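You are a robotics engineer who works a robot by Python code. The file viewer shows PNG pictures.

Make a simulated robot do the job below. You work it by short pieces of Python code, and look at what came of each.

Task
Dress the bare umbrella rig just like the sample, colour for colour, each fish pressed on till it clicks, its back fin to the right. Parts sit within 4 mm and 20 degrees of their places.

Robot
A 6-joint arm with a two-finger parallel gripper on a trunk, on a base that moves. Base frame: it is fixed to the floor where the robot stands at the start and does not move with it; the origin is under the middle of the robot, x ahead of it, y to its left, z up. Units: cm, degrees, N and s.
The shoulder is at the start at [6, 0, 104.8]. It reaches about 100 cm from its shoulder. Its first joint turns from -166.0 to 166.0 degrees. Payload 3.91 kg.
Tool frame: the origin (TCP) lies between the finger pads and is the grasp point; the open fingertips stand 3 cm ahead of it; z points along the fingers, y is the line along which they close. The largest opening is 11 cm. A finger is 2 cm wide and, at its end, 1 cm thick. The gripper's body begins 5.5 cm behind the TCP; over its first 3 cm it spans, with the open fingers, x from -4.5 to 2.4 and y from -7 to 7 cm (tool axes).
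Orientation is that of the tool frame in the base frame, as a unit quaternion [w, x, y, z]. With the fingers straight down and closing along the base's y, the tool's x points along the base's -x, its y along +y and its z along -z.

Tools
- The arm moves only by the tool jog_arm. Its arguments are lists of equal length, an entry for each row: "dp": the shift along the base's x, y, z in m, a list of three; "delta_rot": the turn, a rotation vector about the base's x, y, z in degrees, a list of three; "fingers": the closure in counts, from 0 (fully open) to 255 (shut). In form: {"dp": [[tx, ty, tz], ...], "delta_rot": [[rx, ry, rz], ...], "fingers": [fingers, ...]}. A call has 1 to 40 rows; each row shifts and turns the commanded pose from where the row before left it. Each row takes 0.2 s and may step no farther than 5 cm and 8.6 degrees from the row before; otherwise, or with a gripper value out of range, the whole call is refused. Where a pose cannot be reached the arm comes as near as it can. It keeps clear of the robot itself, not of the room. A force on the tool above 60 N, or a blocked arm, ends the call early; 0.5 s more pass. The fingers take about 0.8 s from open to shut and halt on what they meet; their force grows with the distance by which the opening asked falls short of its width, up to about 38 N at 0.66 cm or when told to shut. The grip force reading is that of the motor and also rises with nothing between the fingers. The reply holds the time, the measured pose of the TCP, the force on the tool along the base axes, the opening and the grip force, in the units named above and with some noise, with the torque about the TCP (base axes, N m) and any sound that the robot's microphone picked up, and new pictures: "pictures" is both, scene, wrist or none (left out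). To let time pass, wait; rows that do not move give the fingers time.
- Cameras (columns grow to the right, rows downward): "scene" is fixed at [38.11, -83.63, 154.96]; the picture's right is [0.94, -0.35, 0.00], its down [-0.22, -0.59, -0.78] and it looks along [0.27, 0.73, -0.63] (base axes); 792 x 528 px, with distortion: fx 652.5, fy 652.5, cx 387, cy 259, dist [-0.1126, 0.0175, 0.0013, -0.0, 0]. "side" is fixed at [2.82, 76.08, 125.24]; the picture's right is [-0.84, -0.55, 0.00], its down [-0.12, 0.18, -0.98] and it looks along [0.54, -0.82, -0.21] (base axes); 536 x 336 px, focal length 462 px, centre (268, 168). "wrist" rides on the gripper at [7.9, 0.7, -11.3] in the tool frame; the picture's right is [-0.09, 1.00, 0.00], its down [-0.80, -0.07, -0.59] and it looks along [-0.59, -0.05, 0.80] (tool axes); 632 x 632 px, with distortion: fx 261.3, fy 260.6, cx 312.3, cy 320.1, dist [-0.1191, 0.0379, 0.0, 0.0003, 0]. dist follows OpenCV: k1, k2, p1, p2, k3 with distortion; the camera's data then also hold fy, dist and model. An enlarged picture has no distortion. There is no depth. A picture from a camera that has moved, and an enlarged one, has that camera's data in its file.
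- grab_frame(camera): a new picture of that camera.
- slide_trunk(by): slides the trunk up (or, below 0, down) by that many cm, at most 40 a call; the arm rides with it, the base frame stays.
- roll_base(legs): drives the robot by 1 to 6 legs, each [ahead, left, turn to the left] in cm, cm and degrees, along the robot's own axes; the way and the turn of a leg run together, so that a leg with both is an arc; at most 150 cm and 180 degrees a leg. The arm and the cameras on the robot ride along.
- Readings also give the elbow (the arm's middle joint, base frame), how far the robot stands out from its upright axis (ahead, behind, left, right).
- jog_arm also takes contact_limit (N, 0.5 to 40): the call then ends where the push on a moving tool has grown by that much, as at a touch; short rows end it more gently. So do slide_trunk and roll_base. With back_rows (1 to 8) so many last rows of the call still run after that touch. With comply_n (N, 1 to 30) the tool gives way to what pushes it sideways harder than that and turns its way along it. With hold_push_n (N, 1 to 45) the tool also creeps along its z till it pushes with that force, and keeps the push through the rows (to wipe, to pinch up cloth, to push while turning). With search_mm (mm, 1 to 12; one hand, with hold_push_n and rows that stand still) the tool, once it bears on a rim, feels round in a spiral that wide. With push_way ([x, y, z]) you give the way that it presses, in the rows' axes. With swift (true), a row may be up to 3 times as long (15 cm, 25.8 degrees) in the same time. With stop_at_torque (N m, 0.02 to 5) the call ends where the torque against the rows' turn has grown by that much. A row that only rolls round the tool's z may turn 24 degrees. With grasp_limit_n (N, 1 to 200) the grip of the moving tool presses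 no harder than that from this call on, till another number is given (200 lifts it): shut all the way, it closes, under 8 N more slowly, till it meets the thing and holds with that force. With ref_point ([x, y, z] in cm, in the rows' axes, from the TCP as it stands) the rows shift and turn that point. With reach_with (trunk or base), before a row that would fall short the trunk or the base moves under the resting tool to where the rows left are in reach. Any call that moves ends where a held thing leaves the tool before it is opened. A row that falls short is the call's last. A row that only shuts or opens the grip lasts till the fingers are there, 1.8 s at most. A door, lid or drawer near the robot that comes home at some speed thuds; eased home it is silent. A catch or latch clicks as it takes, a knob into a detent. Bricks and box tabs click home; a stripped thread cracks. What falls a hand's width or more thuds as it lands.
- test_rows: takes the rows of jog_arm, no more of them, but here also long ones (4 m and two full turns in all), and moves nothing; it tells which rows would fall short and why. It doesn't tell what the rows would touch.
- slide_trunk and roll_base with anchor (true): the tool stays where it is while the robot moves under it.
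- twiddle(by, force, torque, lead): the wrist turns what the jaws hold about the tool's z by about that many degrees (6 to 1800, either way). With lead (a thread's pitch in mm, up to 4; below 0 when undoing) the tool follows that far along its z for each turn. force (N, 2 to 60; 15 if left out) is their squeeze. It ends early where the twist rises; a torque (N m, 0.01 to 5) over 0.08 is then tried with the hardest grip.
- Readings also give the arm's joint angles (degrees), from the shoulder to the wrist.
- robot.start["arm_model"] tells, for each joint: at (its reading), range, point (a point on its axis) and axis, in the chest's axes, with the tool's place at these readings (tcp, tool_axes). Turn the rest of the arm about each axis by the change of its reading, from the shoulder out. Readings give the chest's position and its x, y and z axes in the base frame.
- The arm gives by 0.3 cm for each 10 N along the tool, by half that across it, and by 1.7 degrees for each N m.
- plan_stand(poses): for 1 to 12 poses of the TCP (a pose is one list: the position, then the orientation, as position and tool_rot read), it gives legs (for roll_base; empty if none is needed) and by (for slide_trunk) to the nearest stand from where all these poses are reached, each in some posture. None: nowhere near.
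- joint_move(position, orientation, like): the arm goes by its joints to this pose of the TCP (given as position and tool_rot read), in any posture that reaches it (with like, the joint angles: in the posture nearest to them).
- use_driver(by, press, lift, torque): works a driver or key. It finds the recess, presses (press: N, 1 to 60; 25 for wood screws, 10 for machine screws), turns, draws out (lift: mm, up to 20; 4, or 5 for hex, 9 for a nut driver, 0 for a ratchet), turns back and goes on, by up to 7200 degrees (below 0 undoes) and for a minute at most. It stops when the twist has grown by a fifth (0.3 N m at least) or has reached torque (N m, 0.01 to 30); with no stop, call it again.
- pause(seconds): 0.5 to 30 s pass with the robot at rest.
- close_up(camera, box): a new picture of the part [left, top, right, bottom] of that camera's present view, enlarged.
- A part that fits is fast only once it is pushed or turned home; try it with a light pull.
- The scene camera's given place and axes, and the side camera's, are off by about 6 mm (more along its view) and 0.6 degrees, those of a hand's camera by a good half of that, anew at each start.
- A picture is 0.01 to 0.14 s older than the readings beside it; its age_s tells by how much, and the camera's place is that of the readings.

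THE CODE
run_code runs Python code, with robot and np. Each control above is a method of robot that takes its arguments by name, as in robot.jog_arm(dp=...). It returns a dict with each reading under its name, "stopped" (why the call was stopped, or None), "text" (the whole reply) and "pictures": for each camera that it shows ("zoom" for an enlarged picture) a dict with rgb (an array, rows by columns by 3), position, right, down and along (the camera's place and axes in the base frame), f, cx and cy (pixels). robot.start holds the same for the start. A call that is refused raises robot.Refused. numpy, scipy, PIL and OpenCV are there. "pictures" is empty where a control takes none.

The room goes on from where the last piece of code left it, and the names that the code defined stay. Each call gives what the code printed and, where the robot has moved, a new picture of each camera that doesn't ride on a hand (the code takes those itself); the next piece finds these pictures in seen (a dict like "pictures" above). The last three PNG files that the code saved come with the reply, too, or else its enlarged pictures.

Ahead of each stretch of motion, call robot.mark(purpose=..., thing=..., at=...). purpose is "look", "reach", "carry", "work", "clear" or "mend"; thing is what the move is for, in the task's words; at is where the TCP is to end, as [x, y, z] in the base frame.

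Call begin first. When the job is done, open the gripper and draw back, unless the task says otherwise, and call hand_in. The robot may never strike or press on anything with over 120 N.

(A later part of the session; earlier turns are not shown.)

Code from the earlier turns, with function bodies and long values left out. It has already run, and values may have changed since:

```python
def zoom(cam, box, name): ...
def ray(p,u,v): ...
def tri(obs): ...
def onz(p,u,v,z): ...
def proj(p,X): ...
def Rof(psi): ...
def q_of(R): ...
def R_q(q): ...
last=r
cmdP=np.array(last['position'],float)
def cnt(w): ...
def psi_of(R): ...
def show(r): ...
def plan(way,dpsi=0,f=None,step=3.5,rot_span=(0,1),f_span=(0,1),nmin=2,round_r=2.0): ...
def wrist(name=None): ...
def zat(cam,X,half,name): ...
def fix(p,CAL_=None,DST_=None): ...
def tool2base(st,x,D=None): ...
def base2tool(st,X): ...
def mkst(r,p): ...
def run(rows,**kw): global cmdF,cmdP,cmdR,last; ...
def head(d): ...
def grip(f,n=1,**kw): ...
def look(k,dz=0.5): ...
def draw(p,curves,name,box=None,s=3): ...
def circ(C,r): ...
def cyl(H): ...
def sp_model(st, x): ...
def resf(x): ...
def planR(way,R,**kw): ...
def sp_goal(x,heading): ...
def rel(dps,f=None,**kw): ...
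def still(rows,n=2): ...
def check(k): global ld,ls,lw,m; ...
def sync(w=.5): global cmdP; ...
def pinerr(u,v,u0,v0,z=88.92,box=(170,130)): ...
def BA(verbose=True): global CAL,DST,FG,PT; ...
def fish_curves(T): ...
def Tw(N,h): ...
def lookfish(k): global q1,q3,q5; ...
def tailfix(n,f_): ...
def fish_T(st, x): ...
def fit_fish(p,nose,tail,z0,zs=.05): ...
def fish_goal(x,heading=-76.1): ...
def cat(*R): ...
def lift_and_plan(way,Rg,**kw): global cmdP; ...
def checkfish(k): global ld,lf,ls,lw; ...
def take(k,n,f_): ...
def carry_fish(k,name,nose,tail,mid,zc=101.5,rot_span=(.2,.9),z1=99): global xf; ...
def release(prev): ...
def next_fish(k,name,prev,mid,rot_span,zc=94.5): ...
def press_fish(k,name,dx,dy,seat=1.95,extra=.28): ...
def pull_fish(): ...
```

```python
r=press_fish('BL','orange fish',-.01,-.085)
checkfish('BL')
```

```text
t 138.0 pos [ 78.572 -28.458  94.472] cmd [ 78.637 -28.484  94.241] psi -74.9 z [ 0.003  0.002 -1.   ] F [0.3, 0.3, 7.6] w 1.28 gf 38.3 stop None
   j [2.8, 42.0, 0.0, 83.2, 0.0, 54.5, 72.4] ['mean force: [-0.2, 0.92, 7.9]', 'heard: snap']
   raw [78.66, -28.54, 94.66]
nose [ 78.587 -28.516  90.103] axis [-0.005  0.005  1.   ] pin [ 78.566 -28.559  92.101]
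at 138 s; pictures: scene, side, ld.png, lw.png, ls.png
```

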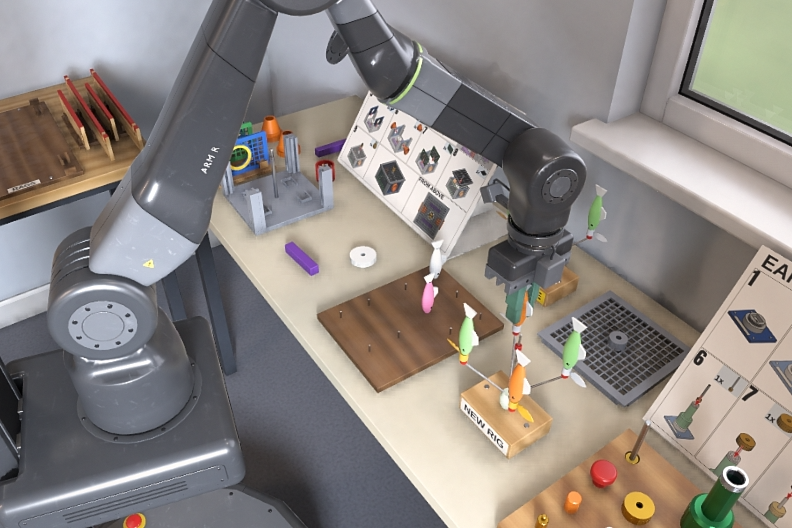

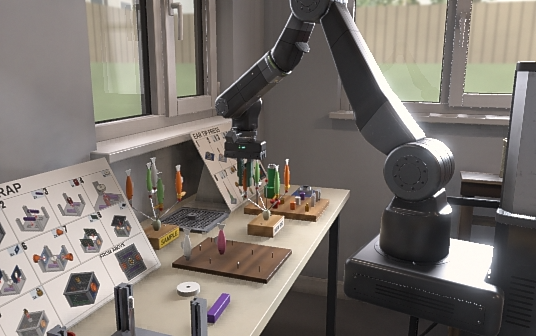

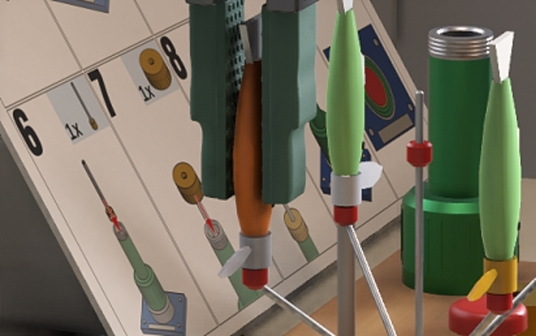

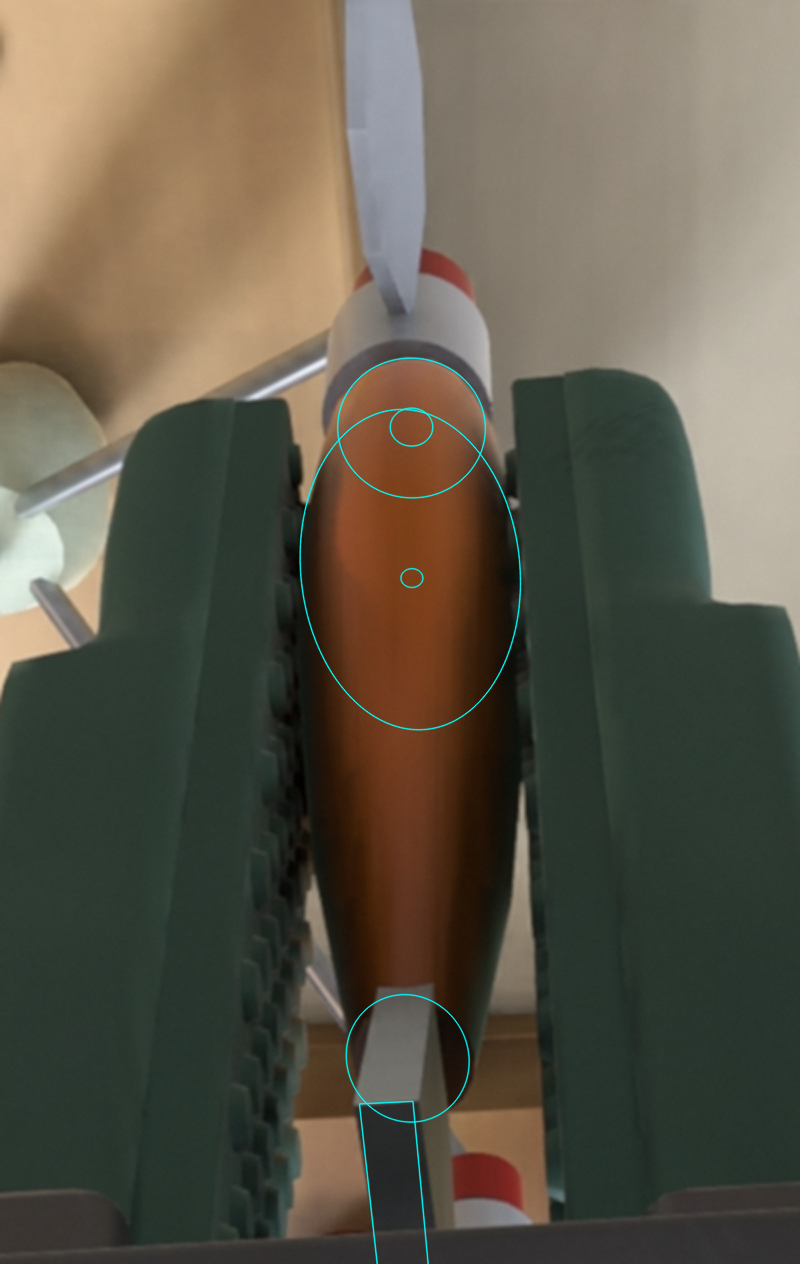

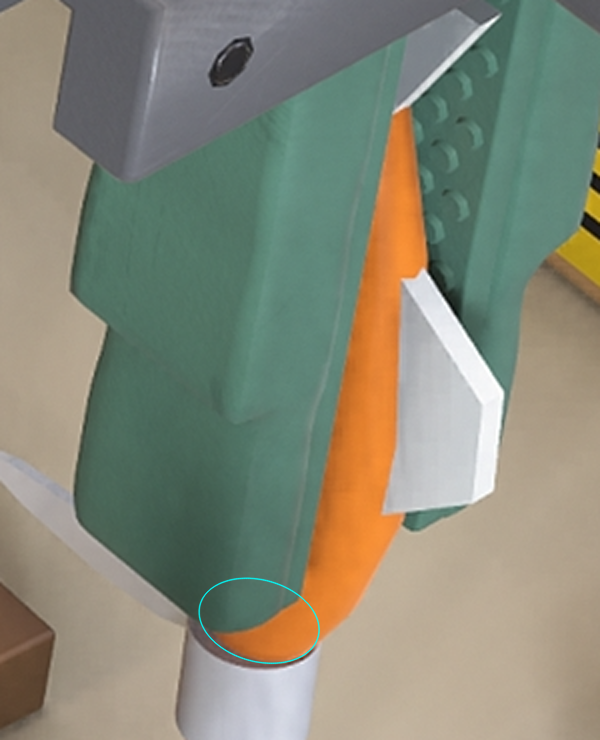

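```python
if pull_fish(): next_fish('W','white fish','orange fish',[[77.8,-18,101.5]],(.2,.75))
```

```text
t 139.1 pos [ 78.579 -28.469  94.474] cmd [ 78.637 -28.484  94.693] psi -74.9 z [ 0.002  0.003 -1.   ] F [1.1, 2.1, -3.4] w 1.28 gf 37.6 stop None
   j [2.8, 41.9, 0.0, 83.3, 0.1, 54.5, 72.3] ['mean force: [0.89, 1.05, -3.22]']
   raw [78.66, -28.55, 94.66]
t 140.0 pos [ 78.565 -28.625  94.742] cmd [ 78.637 -28.484  94.559] psi -75.0 z [ 0.003  0.003 -1.   ] F [0.4, -0.1, -0.5] w 3.17 gf 0.1 stop None
   j [2.8, 41.9, 0.0, 83.2, 0.1, 54.6, 72.4] []
   raw [78.66, -28.56, 94.71]
every row is in reach
t 144.8 pos [77.871 -2.751 84.214] cmd [77.906 -2.853 84.4  ] psi 2.3 z [-0.004  0.002 -1.   ] F [0.1, -0.2, 0.6] w 3.17 gf 0.1 stop None
   j [-25.0, 53.6, 0.0, 82.5, 0.3, 43.9, 22.9] ['mean force: [0.07, 0.02, -0.24]']
   raw [77.84, -2.79, 84.27]
at 145 s; pictures: scene, side, q5.png, q1.png, q3.png
```

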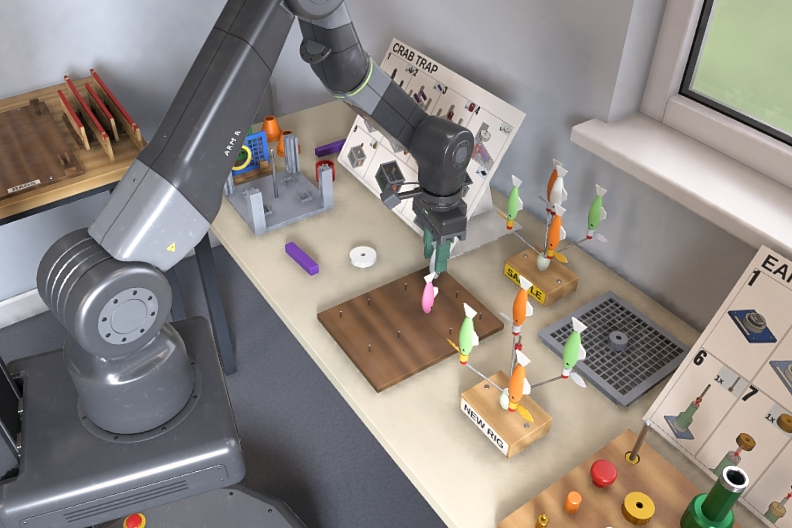

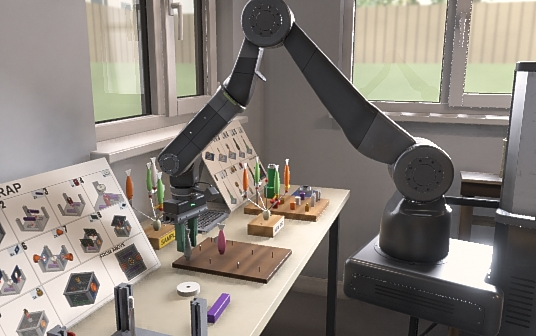

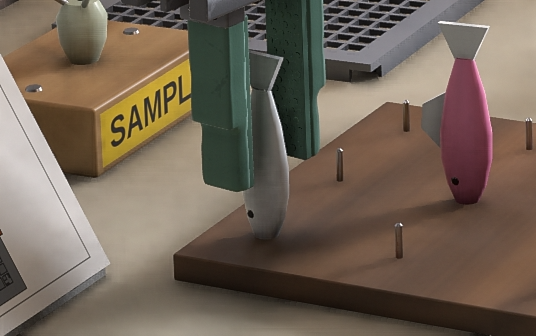

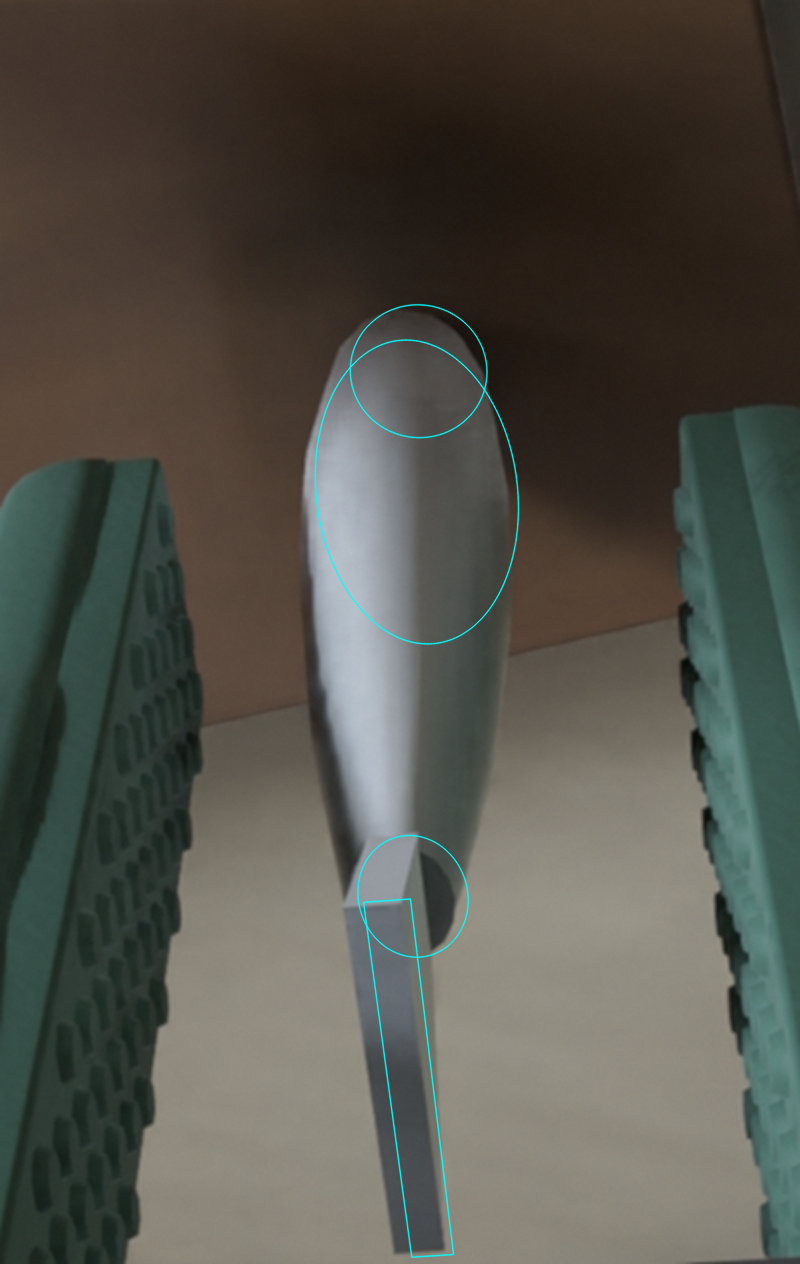

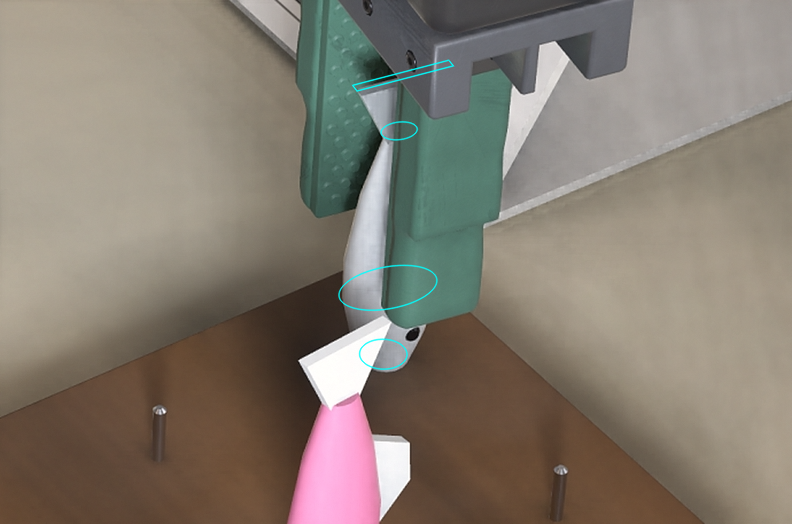

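```python
take('W',(372.5,904),(419,1251))
```

```text
tail [77.913 -2.921 86.232] 2.3090884240412946 2.4607461955052528 d [ 0.05  -0.174 -1.592] dpsi 0.1744284104202336
t 146.2 pos [78.031 -2.895 82.758] cmd [77.906 -2.944 82.65 ] psi 2.2 z [-0.005  0.001 -1.   ] F [-0.7, 0.8, -0.8] w 3.17 gf 0.1 stop None
   j [-24.9, 55.2, 0.0, 82.5, 0.3, 42.4, 22.7] []
   raw [77.96, -2.95, 82.73]
t 147.0 pos [78.098 -2.939 82.833] cmd [77.906 -2.944 82.65 ] psi 2.7 z [-0.006  0.002 -1.   ] F [-0.3, -0.6, -1.0] w 1.3 gf 38.2 stop None
   j [-24.8, 55.2, 0.0, 82.3, 0.3, 42.5, 22.2] ['mean force: [0.0, 0.08, -0.14]']
   raw [78.01, -2.98, 82.74]
at 147 s; pictures: scene, side, q5.png, q1.png, q3.png
```

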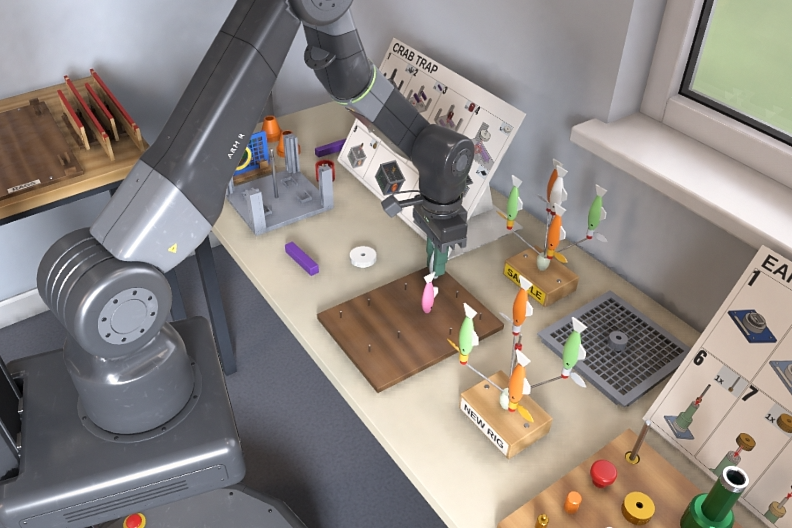

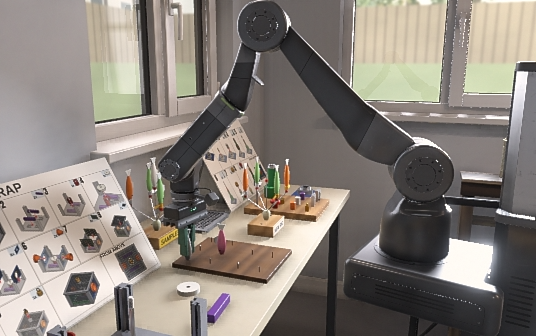

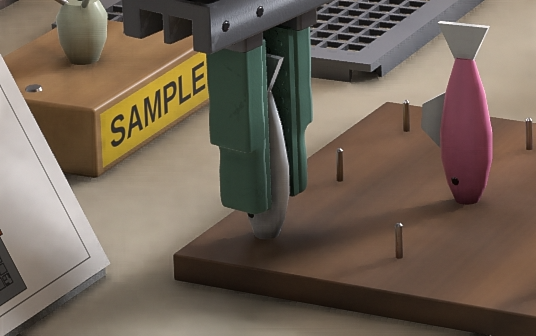

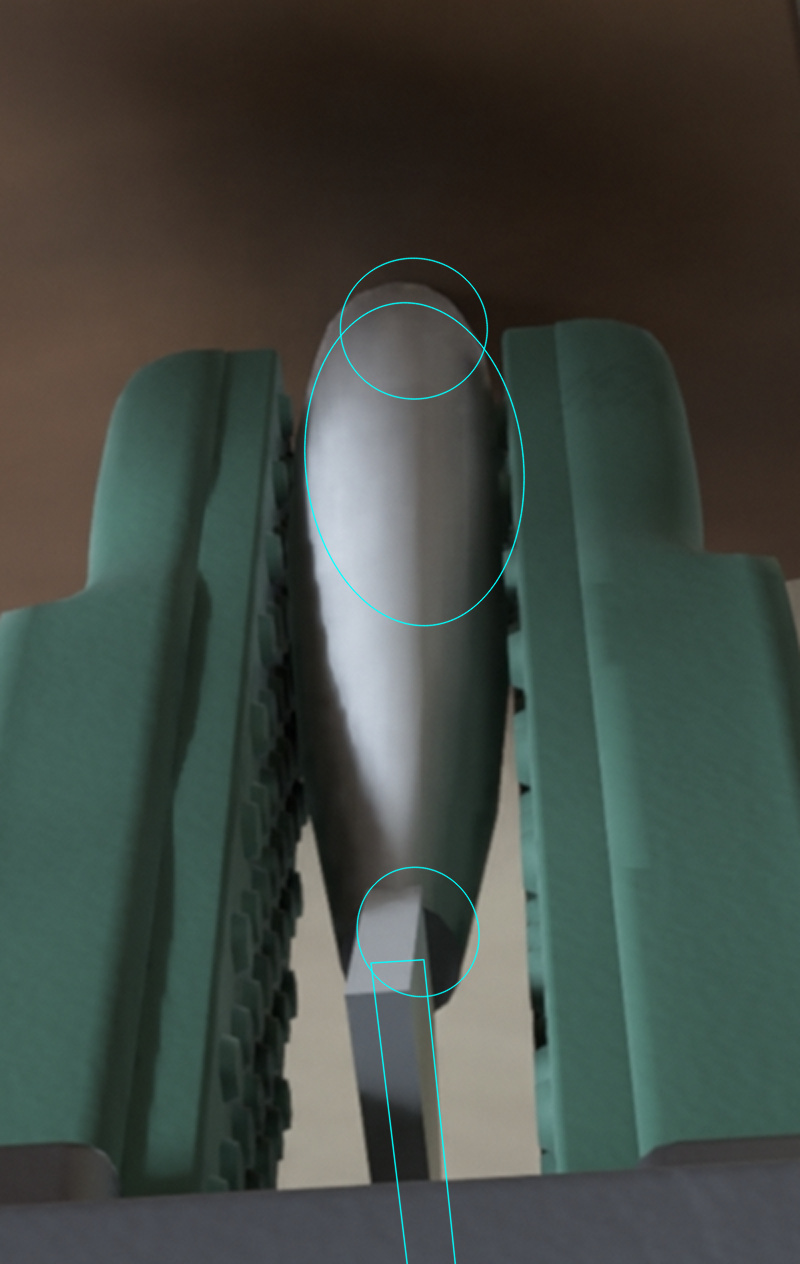

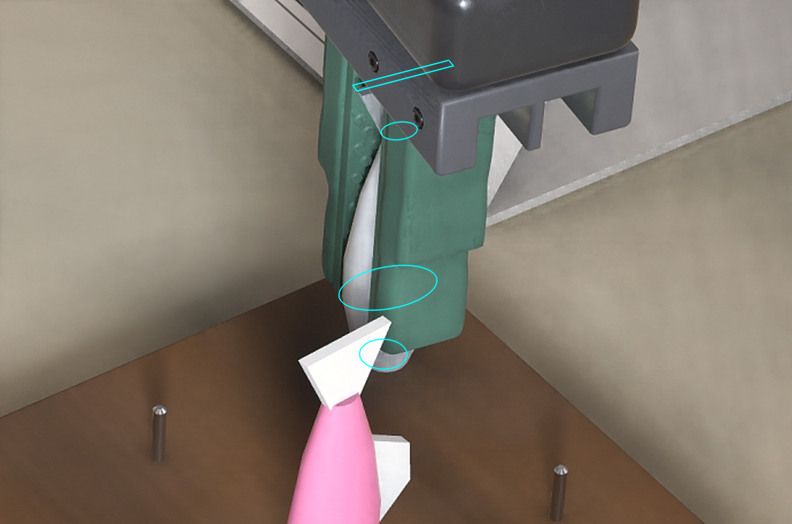

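```python
carry_fish('C','white fish',(400,283),(378,992),[[73.8,-23,104.8]],zc=104.8,z1=98,rot_span=(.2,.75))
```

```text
fish in hand [ 0.008 -0.013  4.615 -0.761 -1.643] [-0.02   0.404  0.     0.    -0.032 -0.43 ]
t 153.0 pos [ 74.901 -34.333 101.084] cmd [ 75.115 -34.385 100.939] psi -74.5 z [-0.002  0.006 -1.   ] F [0.2, 0.7, 0.2] w 1.3 gf 37.5 stop None
   j [9.8, 34.4, 0.0, 83.7, 0.2, 61.9, 64.8] ['mean force: [0.16, -0.25, 0.15]']
   raw [75.16, -34.4, 101.06]
nose [ 74.876 -34.304  96.469] axis [-0.001  0.007  1.   ] pin [ 75.1   -34.38   94.824]
at 153 s; pictures: scene, side, ld.png, lw.png, ls.png
```

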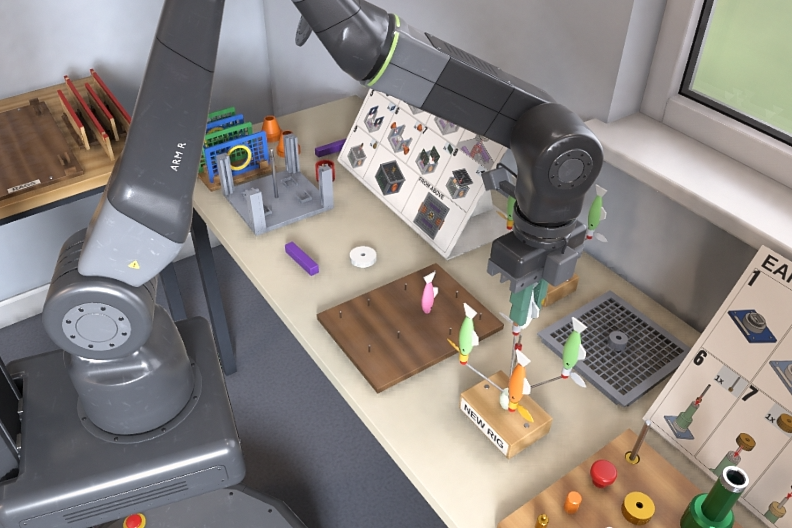

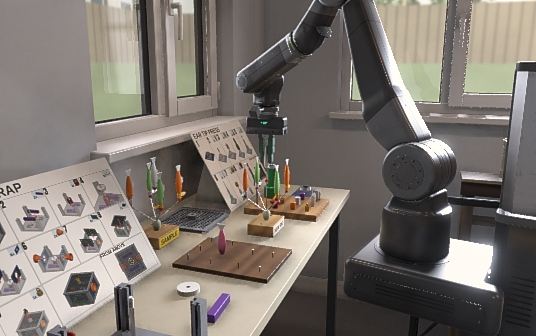

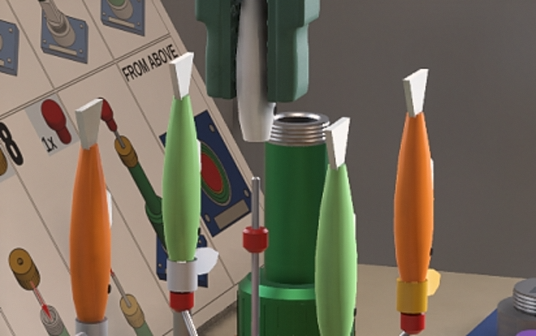

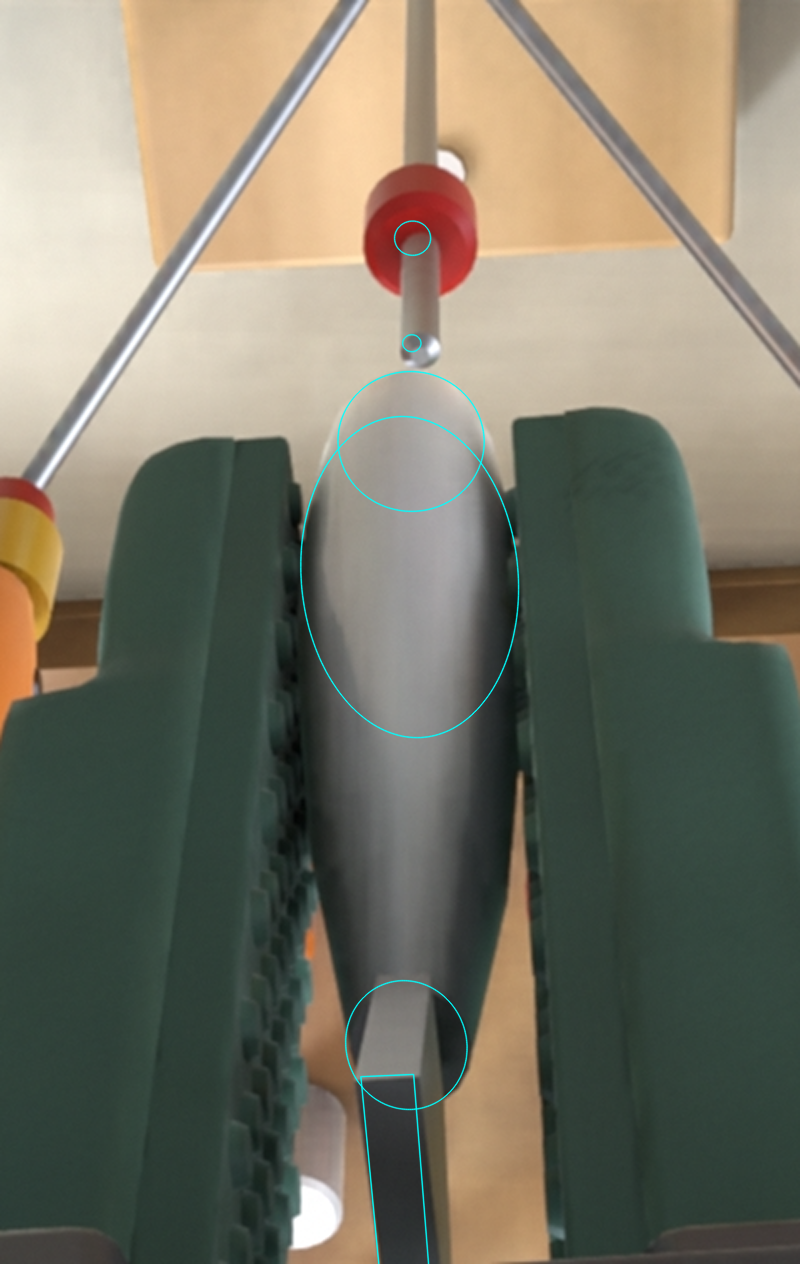

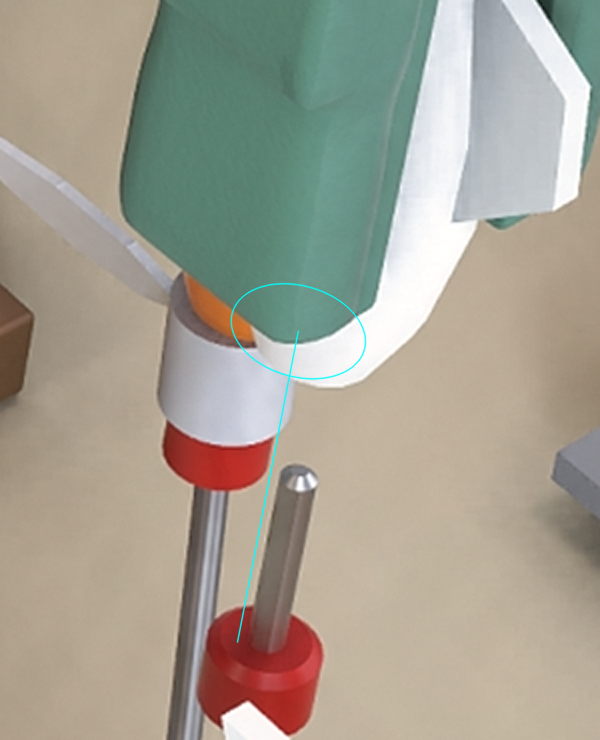

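```python
r=press_fish('C','white fish',-.04,.065)
checkfish('C')
```

```text
t 155.8 pos [ 74.899 -34.474  97.527] cmd [ 75.104 -34.388  97.209] psi -74.4 z [ 0.001  0.007 -1.   ] F [-1.0, 2.5, 9.1] w 1.3 gf 37.5 stop None
   j [10.0, 37.5, 0.0, 85.5, 0.4, 57.0, 64.4] ['mean force: [0.13, 1.92, 9.93]', 'heard: snap']
   raw [75.05, -34.49, 97.74]
nose [ 74.888 -34.437  92.912] axis [-0.004  0.006  1.   ] pin [ 75.1   -34.38   94.824]
at 156 s; pictures: scene, side, ld.png, lw.png, ls.png
```

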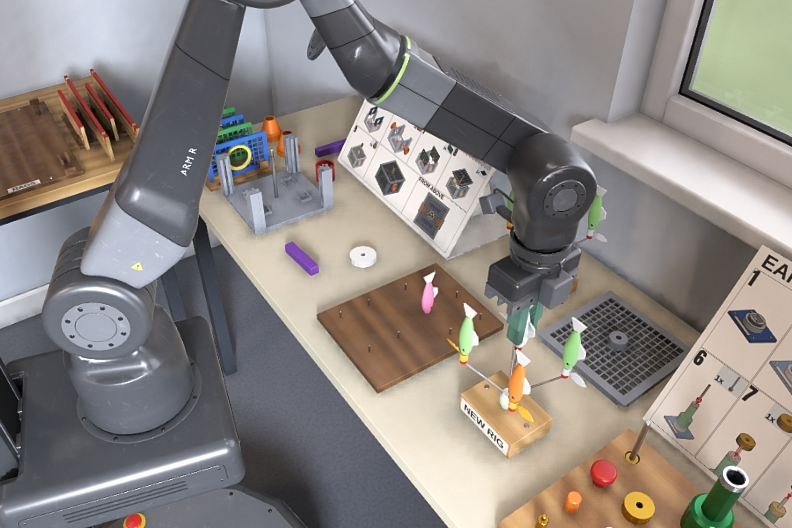

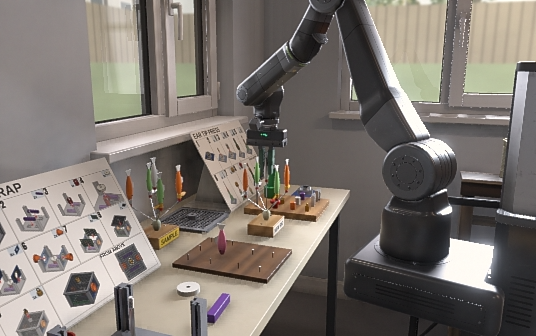

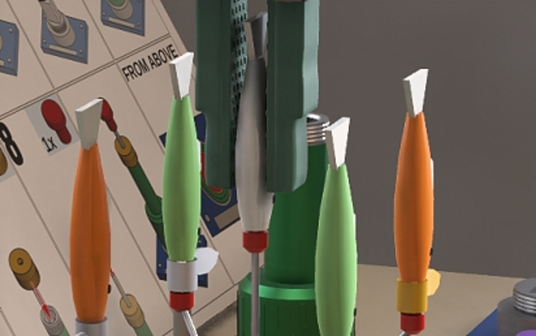

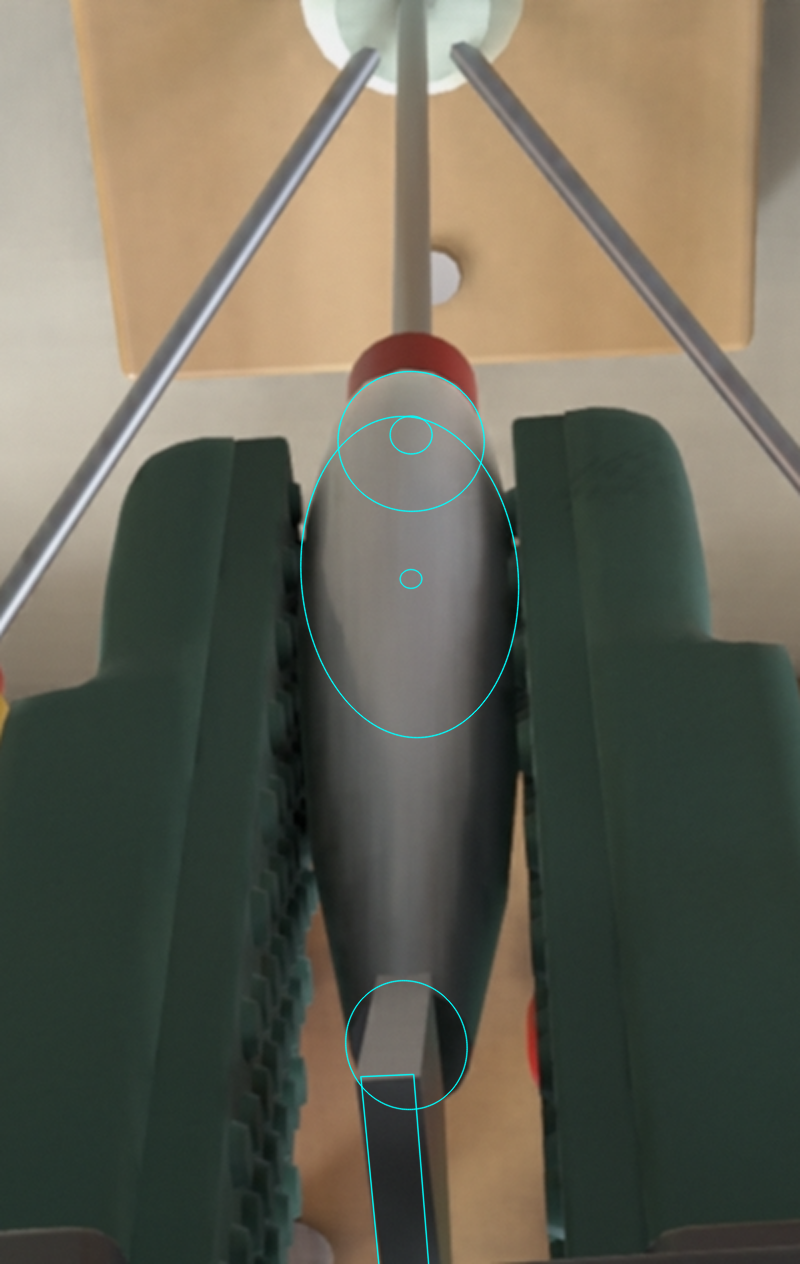

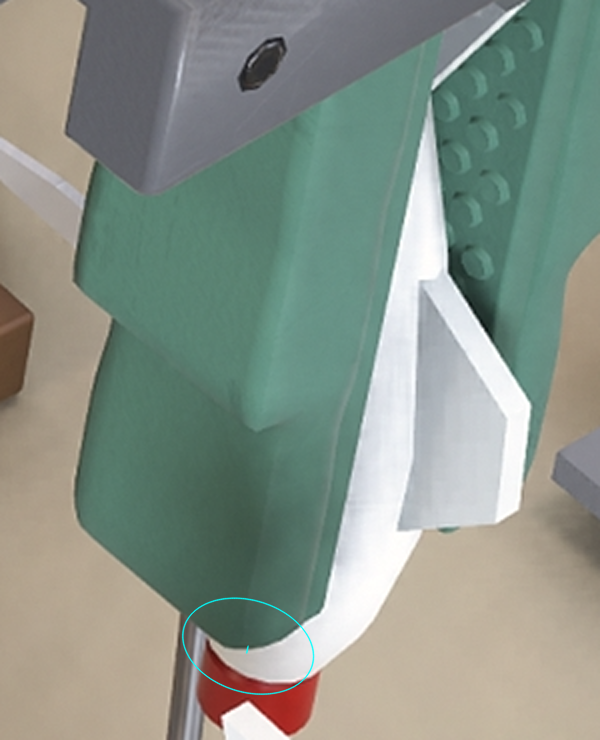

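```python
last['mean force']=list(last['mean force']);last['mean force'][2]-=0.8
if pull_fish():
    r=release('white fish')
    if not r.get('heard'):
        sync();robot.mark(purpose='clear',thing='umbrella rig',at=[58,-26,114])
        run(plan([[cmdP[0],cmdP[1],110],[58,-26,114]],f=0,step=3.5,f_span=(.35,.85),round_r=4))
        n1=zat('scene',[75.1,-34.4,92],100,'n1.png'); n2=zat('scene',[95.65,-9.76,92],82,'n2.png'); n3=zat('side',[75.1,-34.4,93],52,'n3.png')
```

```text
t 156.9 pos [ 74.897 -34.471  97.533] cmd [ 75.104 -34.388  97.713] psi -74.4 z [-0.     0.007 -1.   ] F [0.6, 1.6, -3.0] w 1.3 gf 38.3 stop None
   j [10.0, 37.3, 0.0, 85.6, 0.4, 57.1, 64.4] ['mean force: [0.29, 2.42, -2.52]']
   raw [75.05, -34.49, 97.74]
t 157.6 pos [ 75.015 -34.554  97.652] cmd [ 75.104 -34.388  97.608] psi -74.5 z [-0.003 -0.001 -1.   ] F [-0.5, -0.3, -0.4] w 3.2 gf 0.1 stop None
   j [9.9, 37.3, 0.0, 85.6, -0.1, 57.1, 64.8] []
   raw [75.1, -34.52, 97.64]
t 161.2 pos [ 58.042 -25.963 113.912] cmd [ 58. -26. 114.] psi -74.5 z [ 0.002 -0.002 -1.   ] F [-0.4, -0.2, 0.3] w 11.03 gf 0.0 stop None
   j [-0.3, 2.7, 0.0, 101.3, -0.3, 75.8, 75.0] []
   raw [58.11, -26.04, 113.83]
at 161 s; pictures: scene, side, n1.png, n2.png, n3.png
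```

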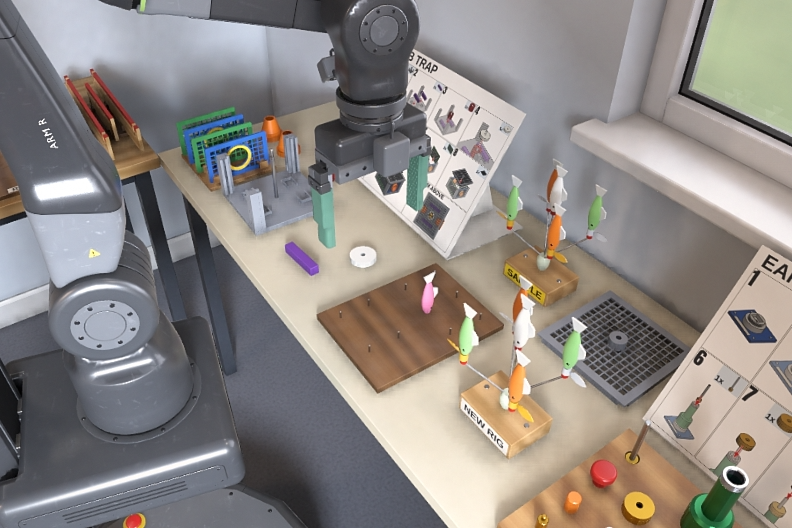

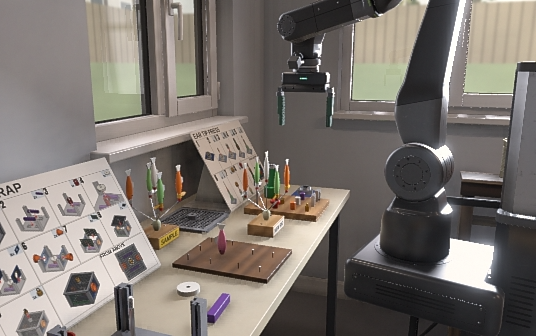

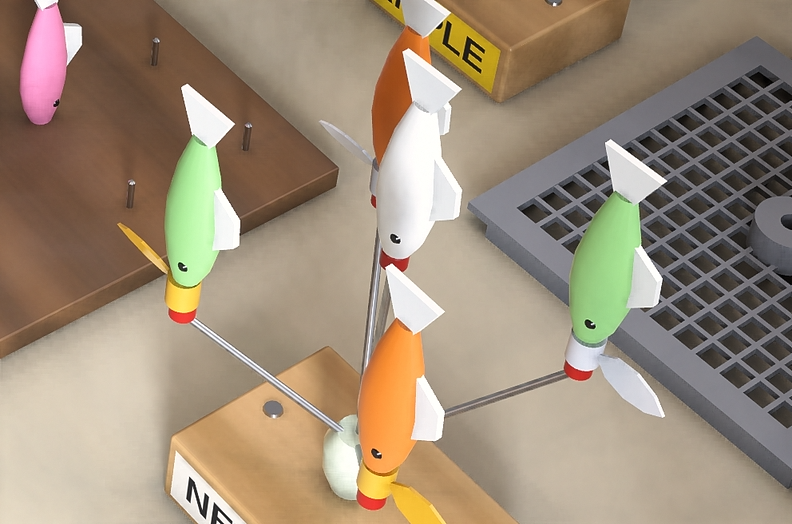

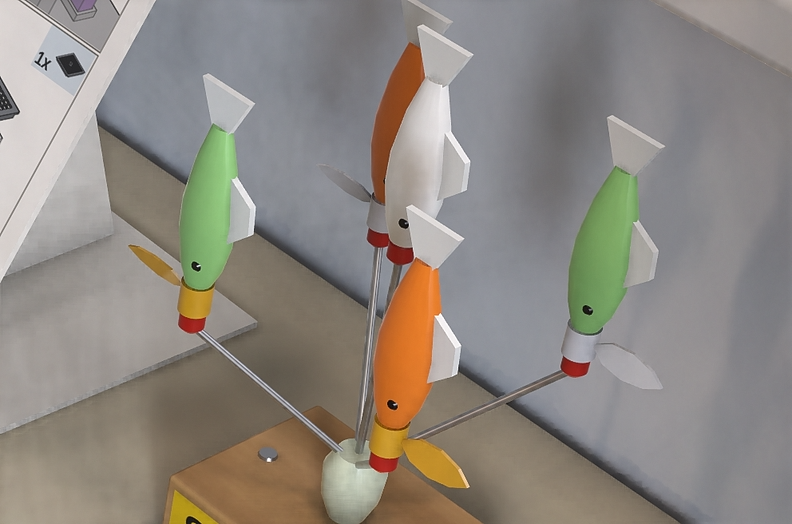

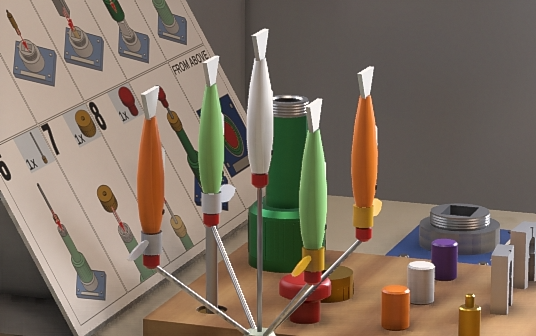

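```python
def hgt(p,u,v,xy):
    o,d=ray(fix(p),u,v);t=((xy-o[:2])@d[:2])/(d[:2]@d[:2]);X=o+t*d;return X[2],np.linalg.norm(X[:2]-xy)
for nm,p,key,B,Tl in (('new',n1,lambda k:PT[k+'bead'],{'FL':(119,224),'BL':(321,122),'BR':(663,416)},{'FL':((184,86),(232,125)),'C':((406,49),(459,91)),'BR':((608,141),(663,181)),'FR':((388,266),(442,313))}),
                      ('sample',n2,lambda k:PT['s'+k],{'FL':(130,246),'BL':(320,165),'BR':(661,387),'FR':(467,487)},{'FL':((205,75),(252,105)),'C':((420,26),(470,56)),'BR':((610,116),(662,148)),'FR':((409,207),(461,240))})):
    for k,uv in B.items(): print(nm,k,'blade %.1f'%head(onz(fix(p),*uv,key(k)[2]+1.05)-key(k)))
    for k,(A,Bq) in Tl.items():
        z,e=hgt(p,(A[0]+Bq[0])/2,(A[1]+Bq[1])/2,key(k)[:2]);print(nm,k,'tail above bead %.2f off %.2f fin %.1f'%(z-key(k)[2],e,head(onz(fix(p),*Bq,z)-onz(fix(p),*A,z))))
for k,uv in {'BL':(150,90),'BR':(210,59),'FL':(314,102),'FR':(366,69)}.items(): print(k,hgt(n3,*uv,PT[k+'bead'][:2])[0]-PT[k+'bead'][2])
n4=zat('scene',PT['FRbead']+[0,0,1],50,'n4.png')
```

```text
new FL blade 104.5
new BL blade 106.2
new BR blade -79.0
new FL tail above bead 9.71 off 0.03 fin -73.4
new C tail above bead 8.53 off 0.02 fin -75.6
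new BR tail above bead 9.76 off 0.01 fin -73.6
new FR tail above bead 9.70 off 0.03 fin -75.5
sample FL blade 99.5
sample BL blade 97.8
sample BR blade -69.8
sample FR blade -71.9
sample FL tail above bead 9.93 off 0.01 fin -75.7
sample C tail above bead 8.71 off 0.01 fin -76.5
sample BR tail above bead 9.94 off 0.03 fin -77.9
sample FR tail above bead 9.91 off 0.02 fin -75.5
BL 9.740983434336428
BR 9.733764293729976
FL 9.767575473228248
FR 9.797273168191921
at 161 s; pictures: n4.png
```

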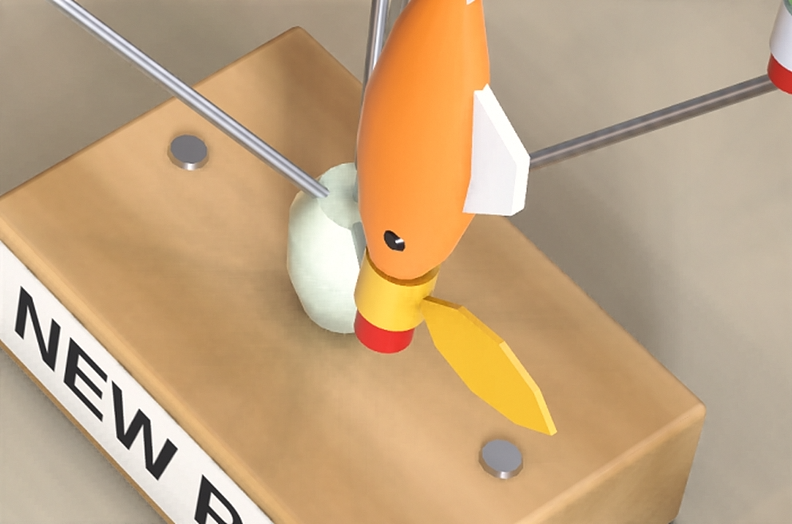

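Request:
hand_in()

```text
Handed in.
```

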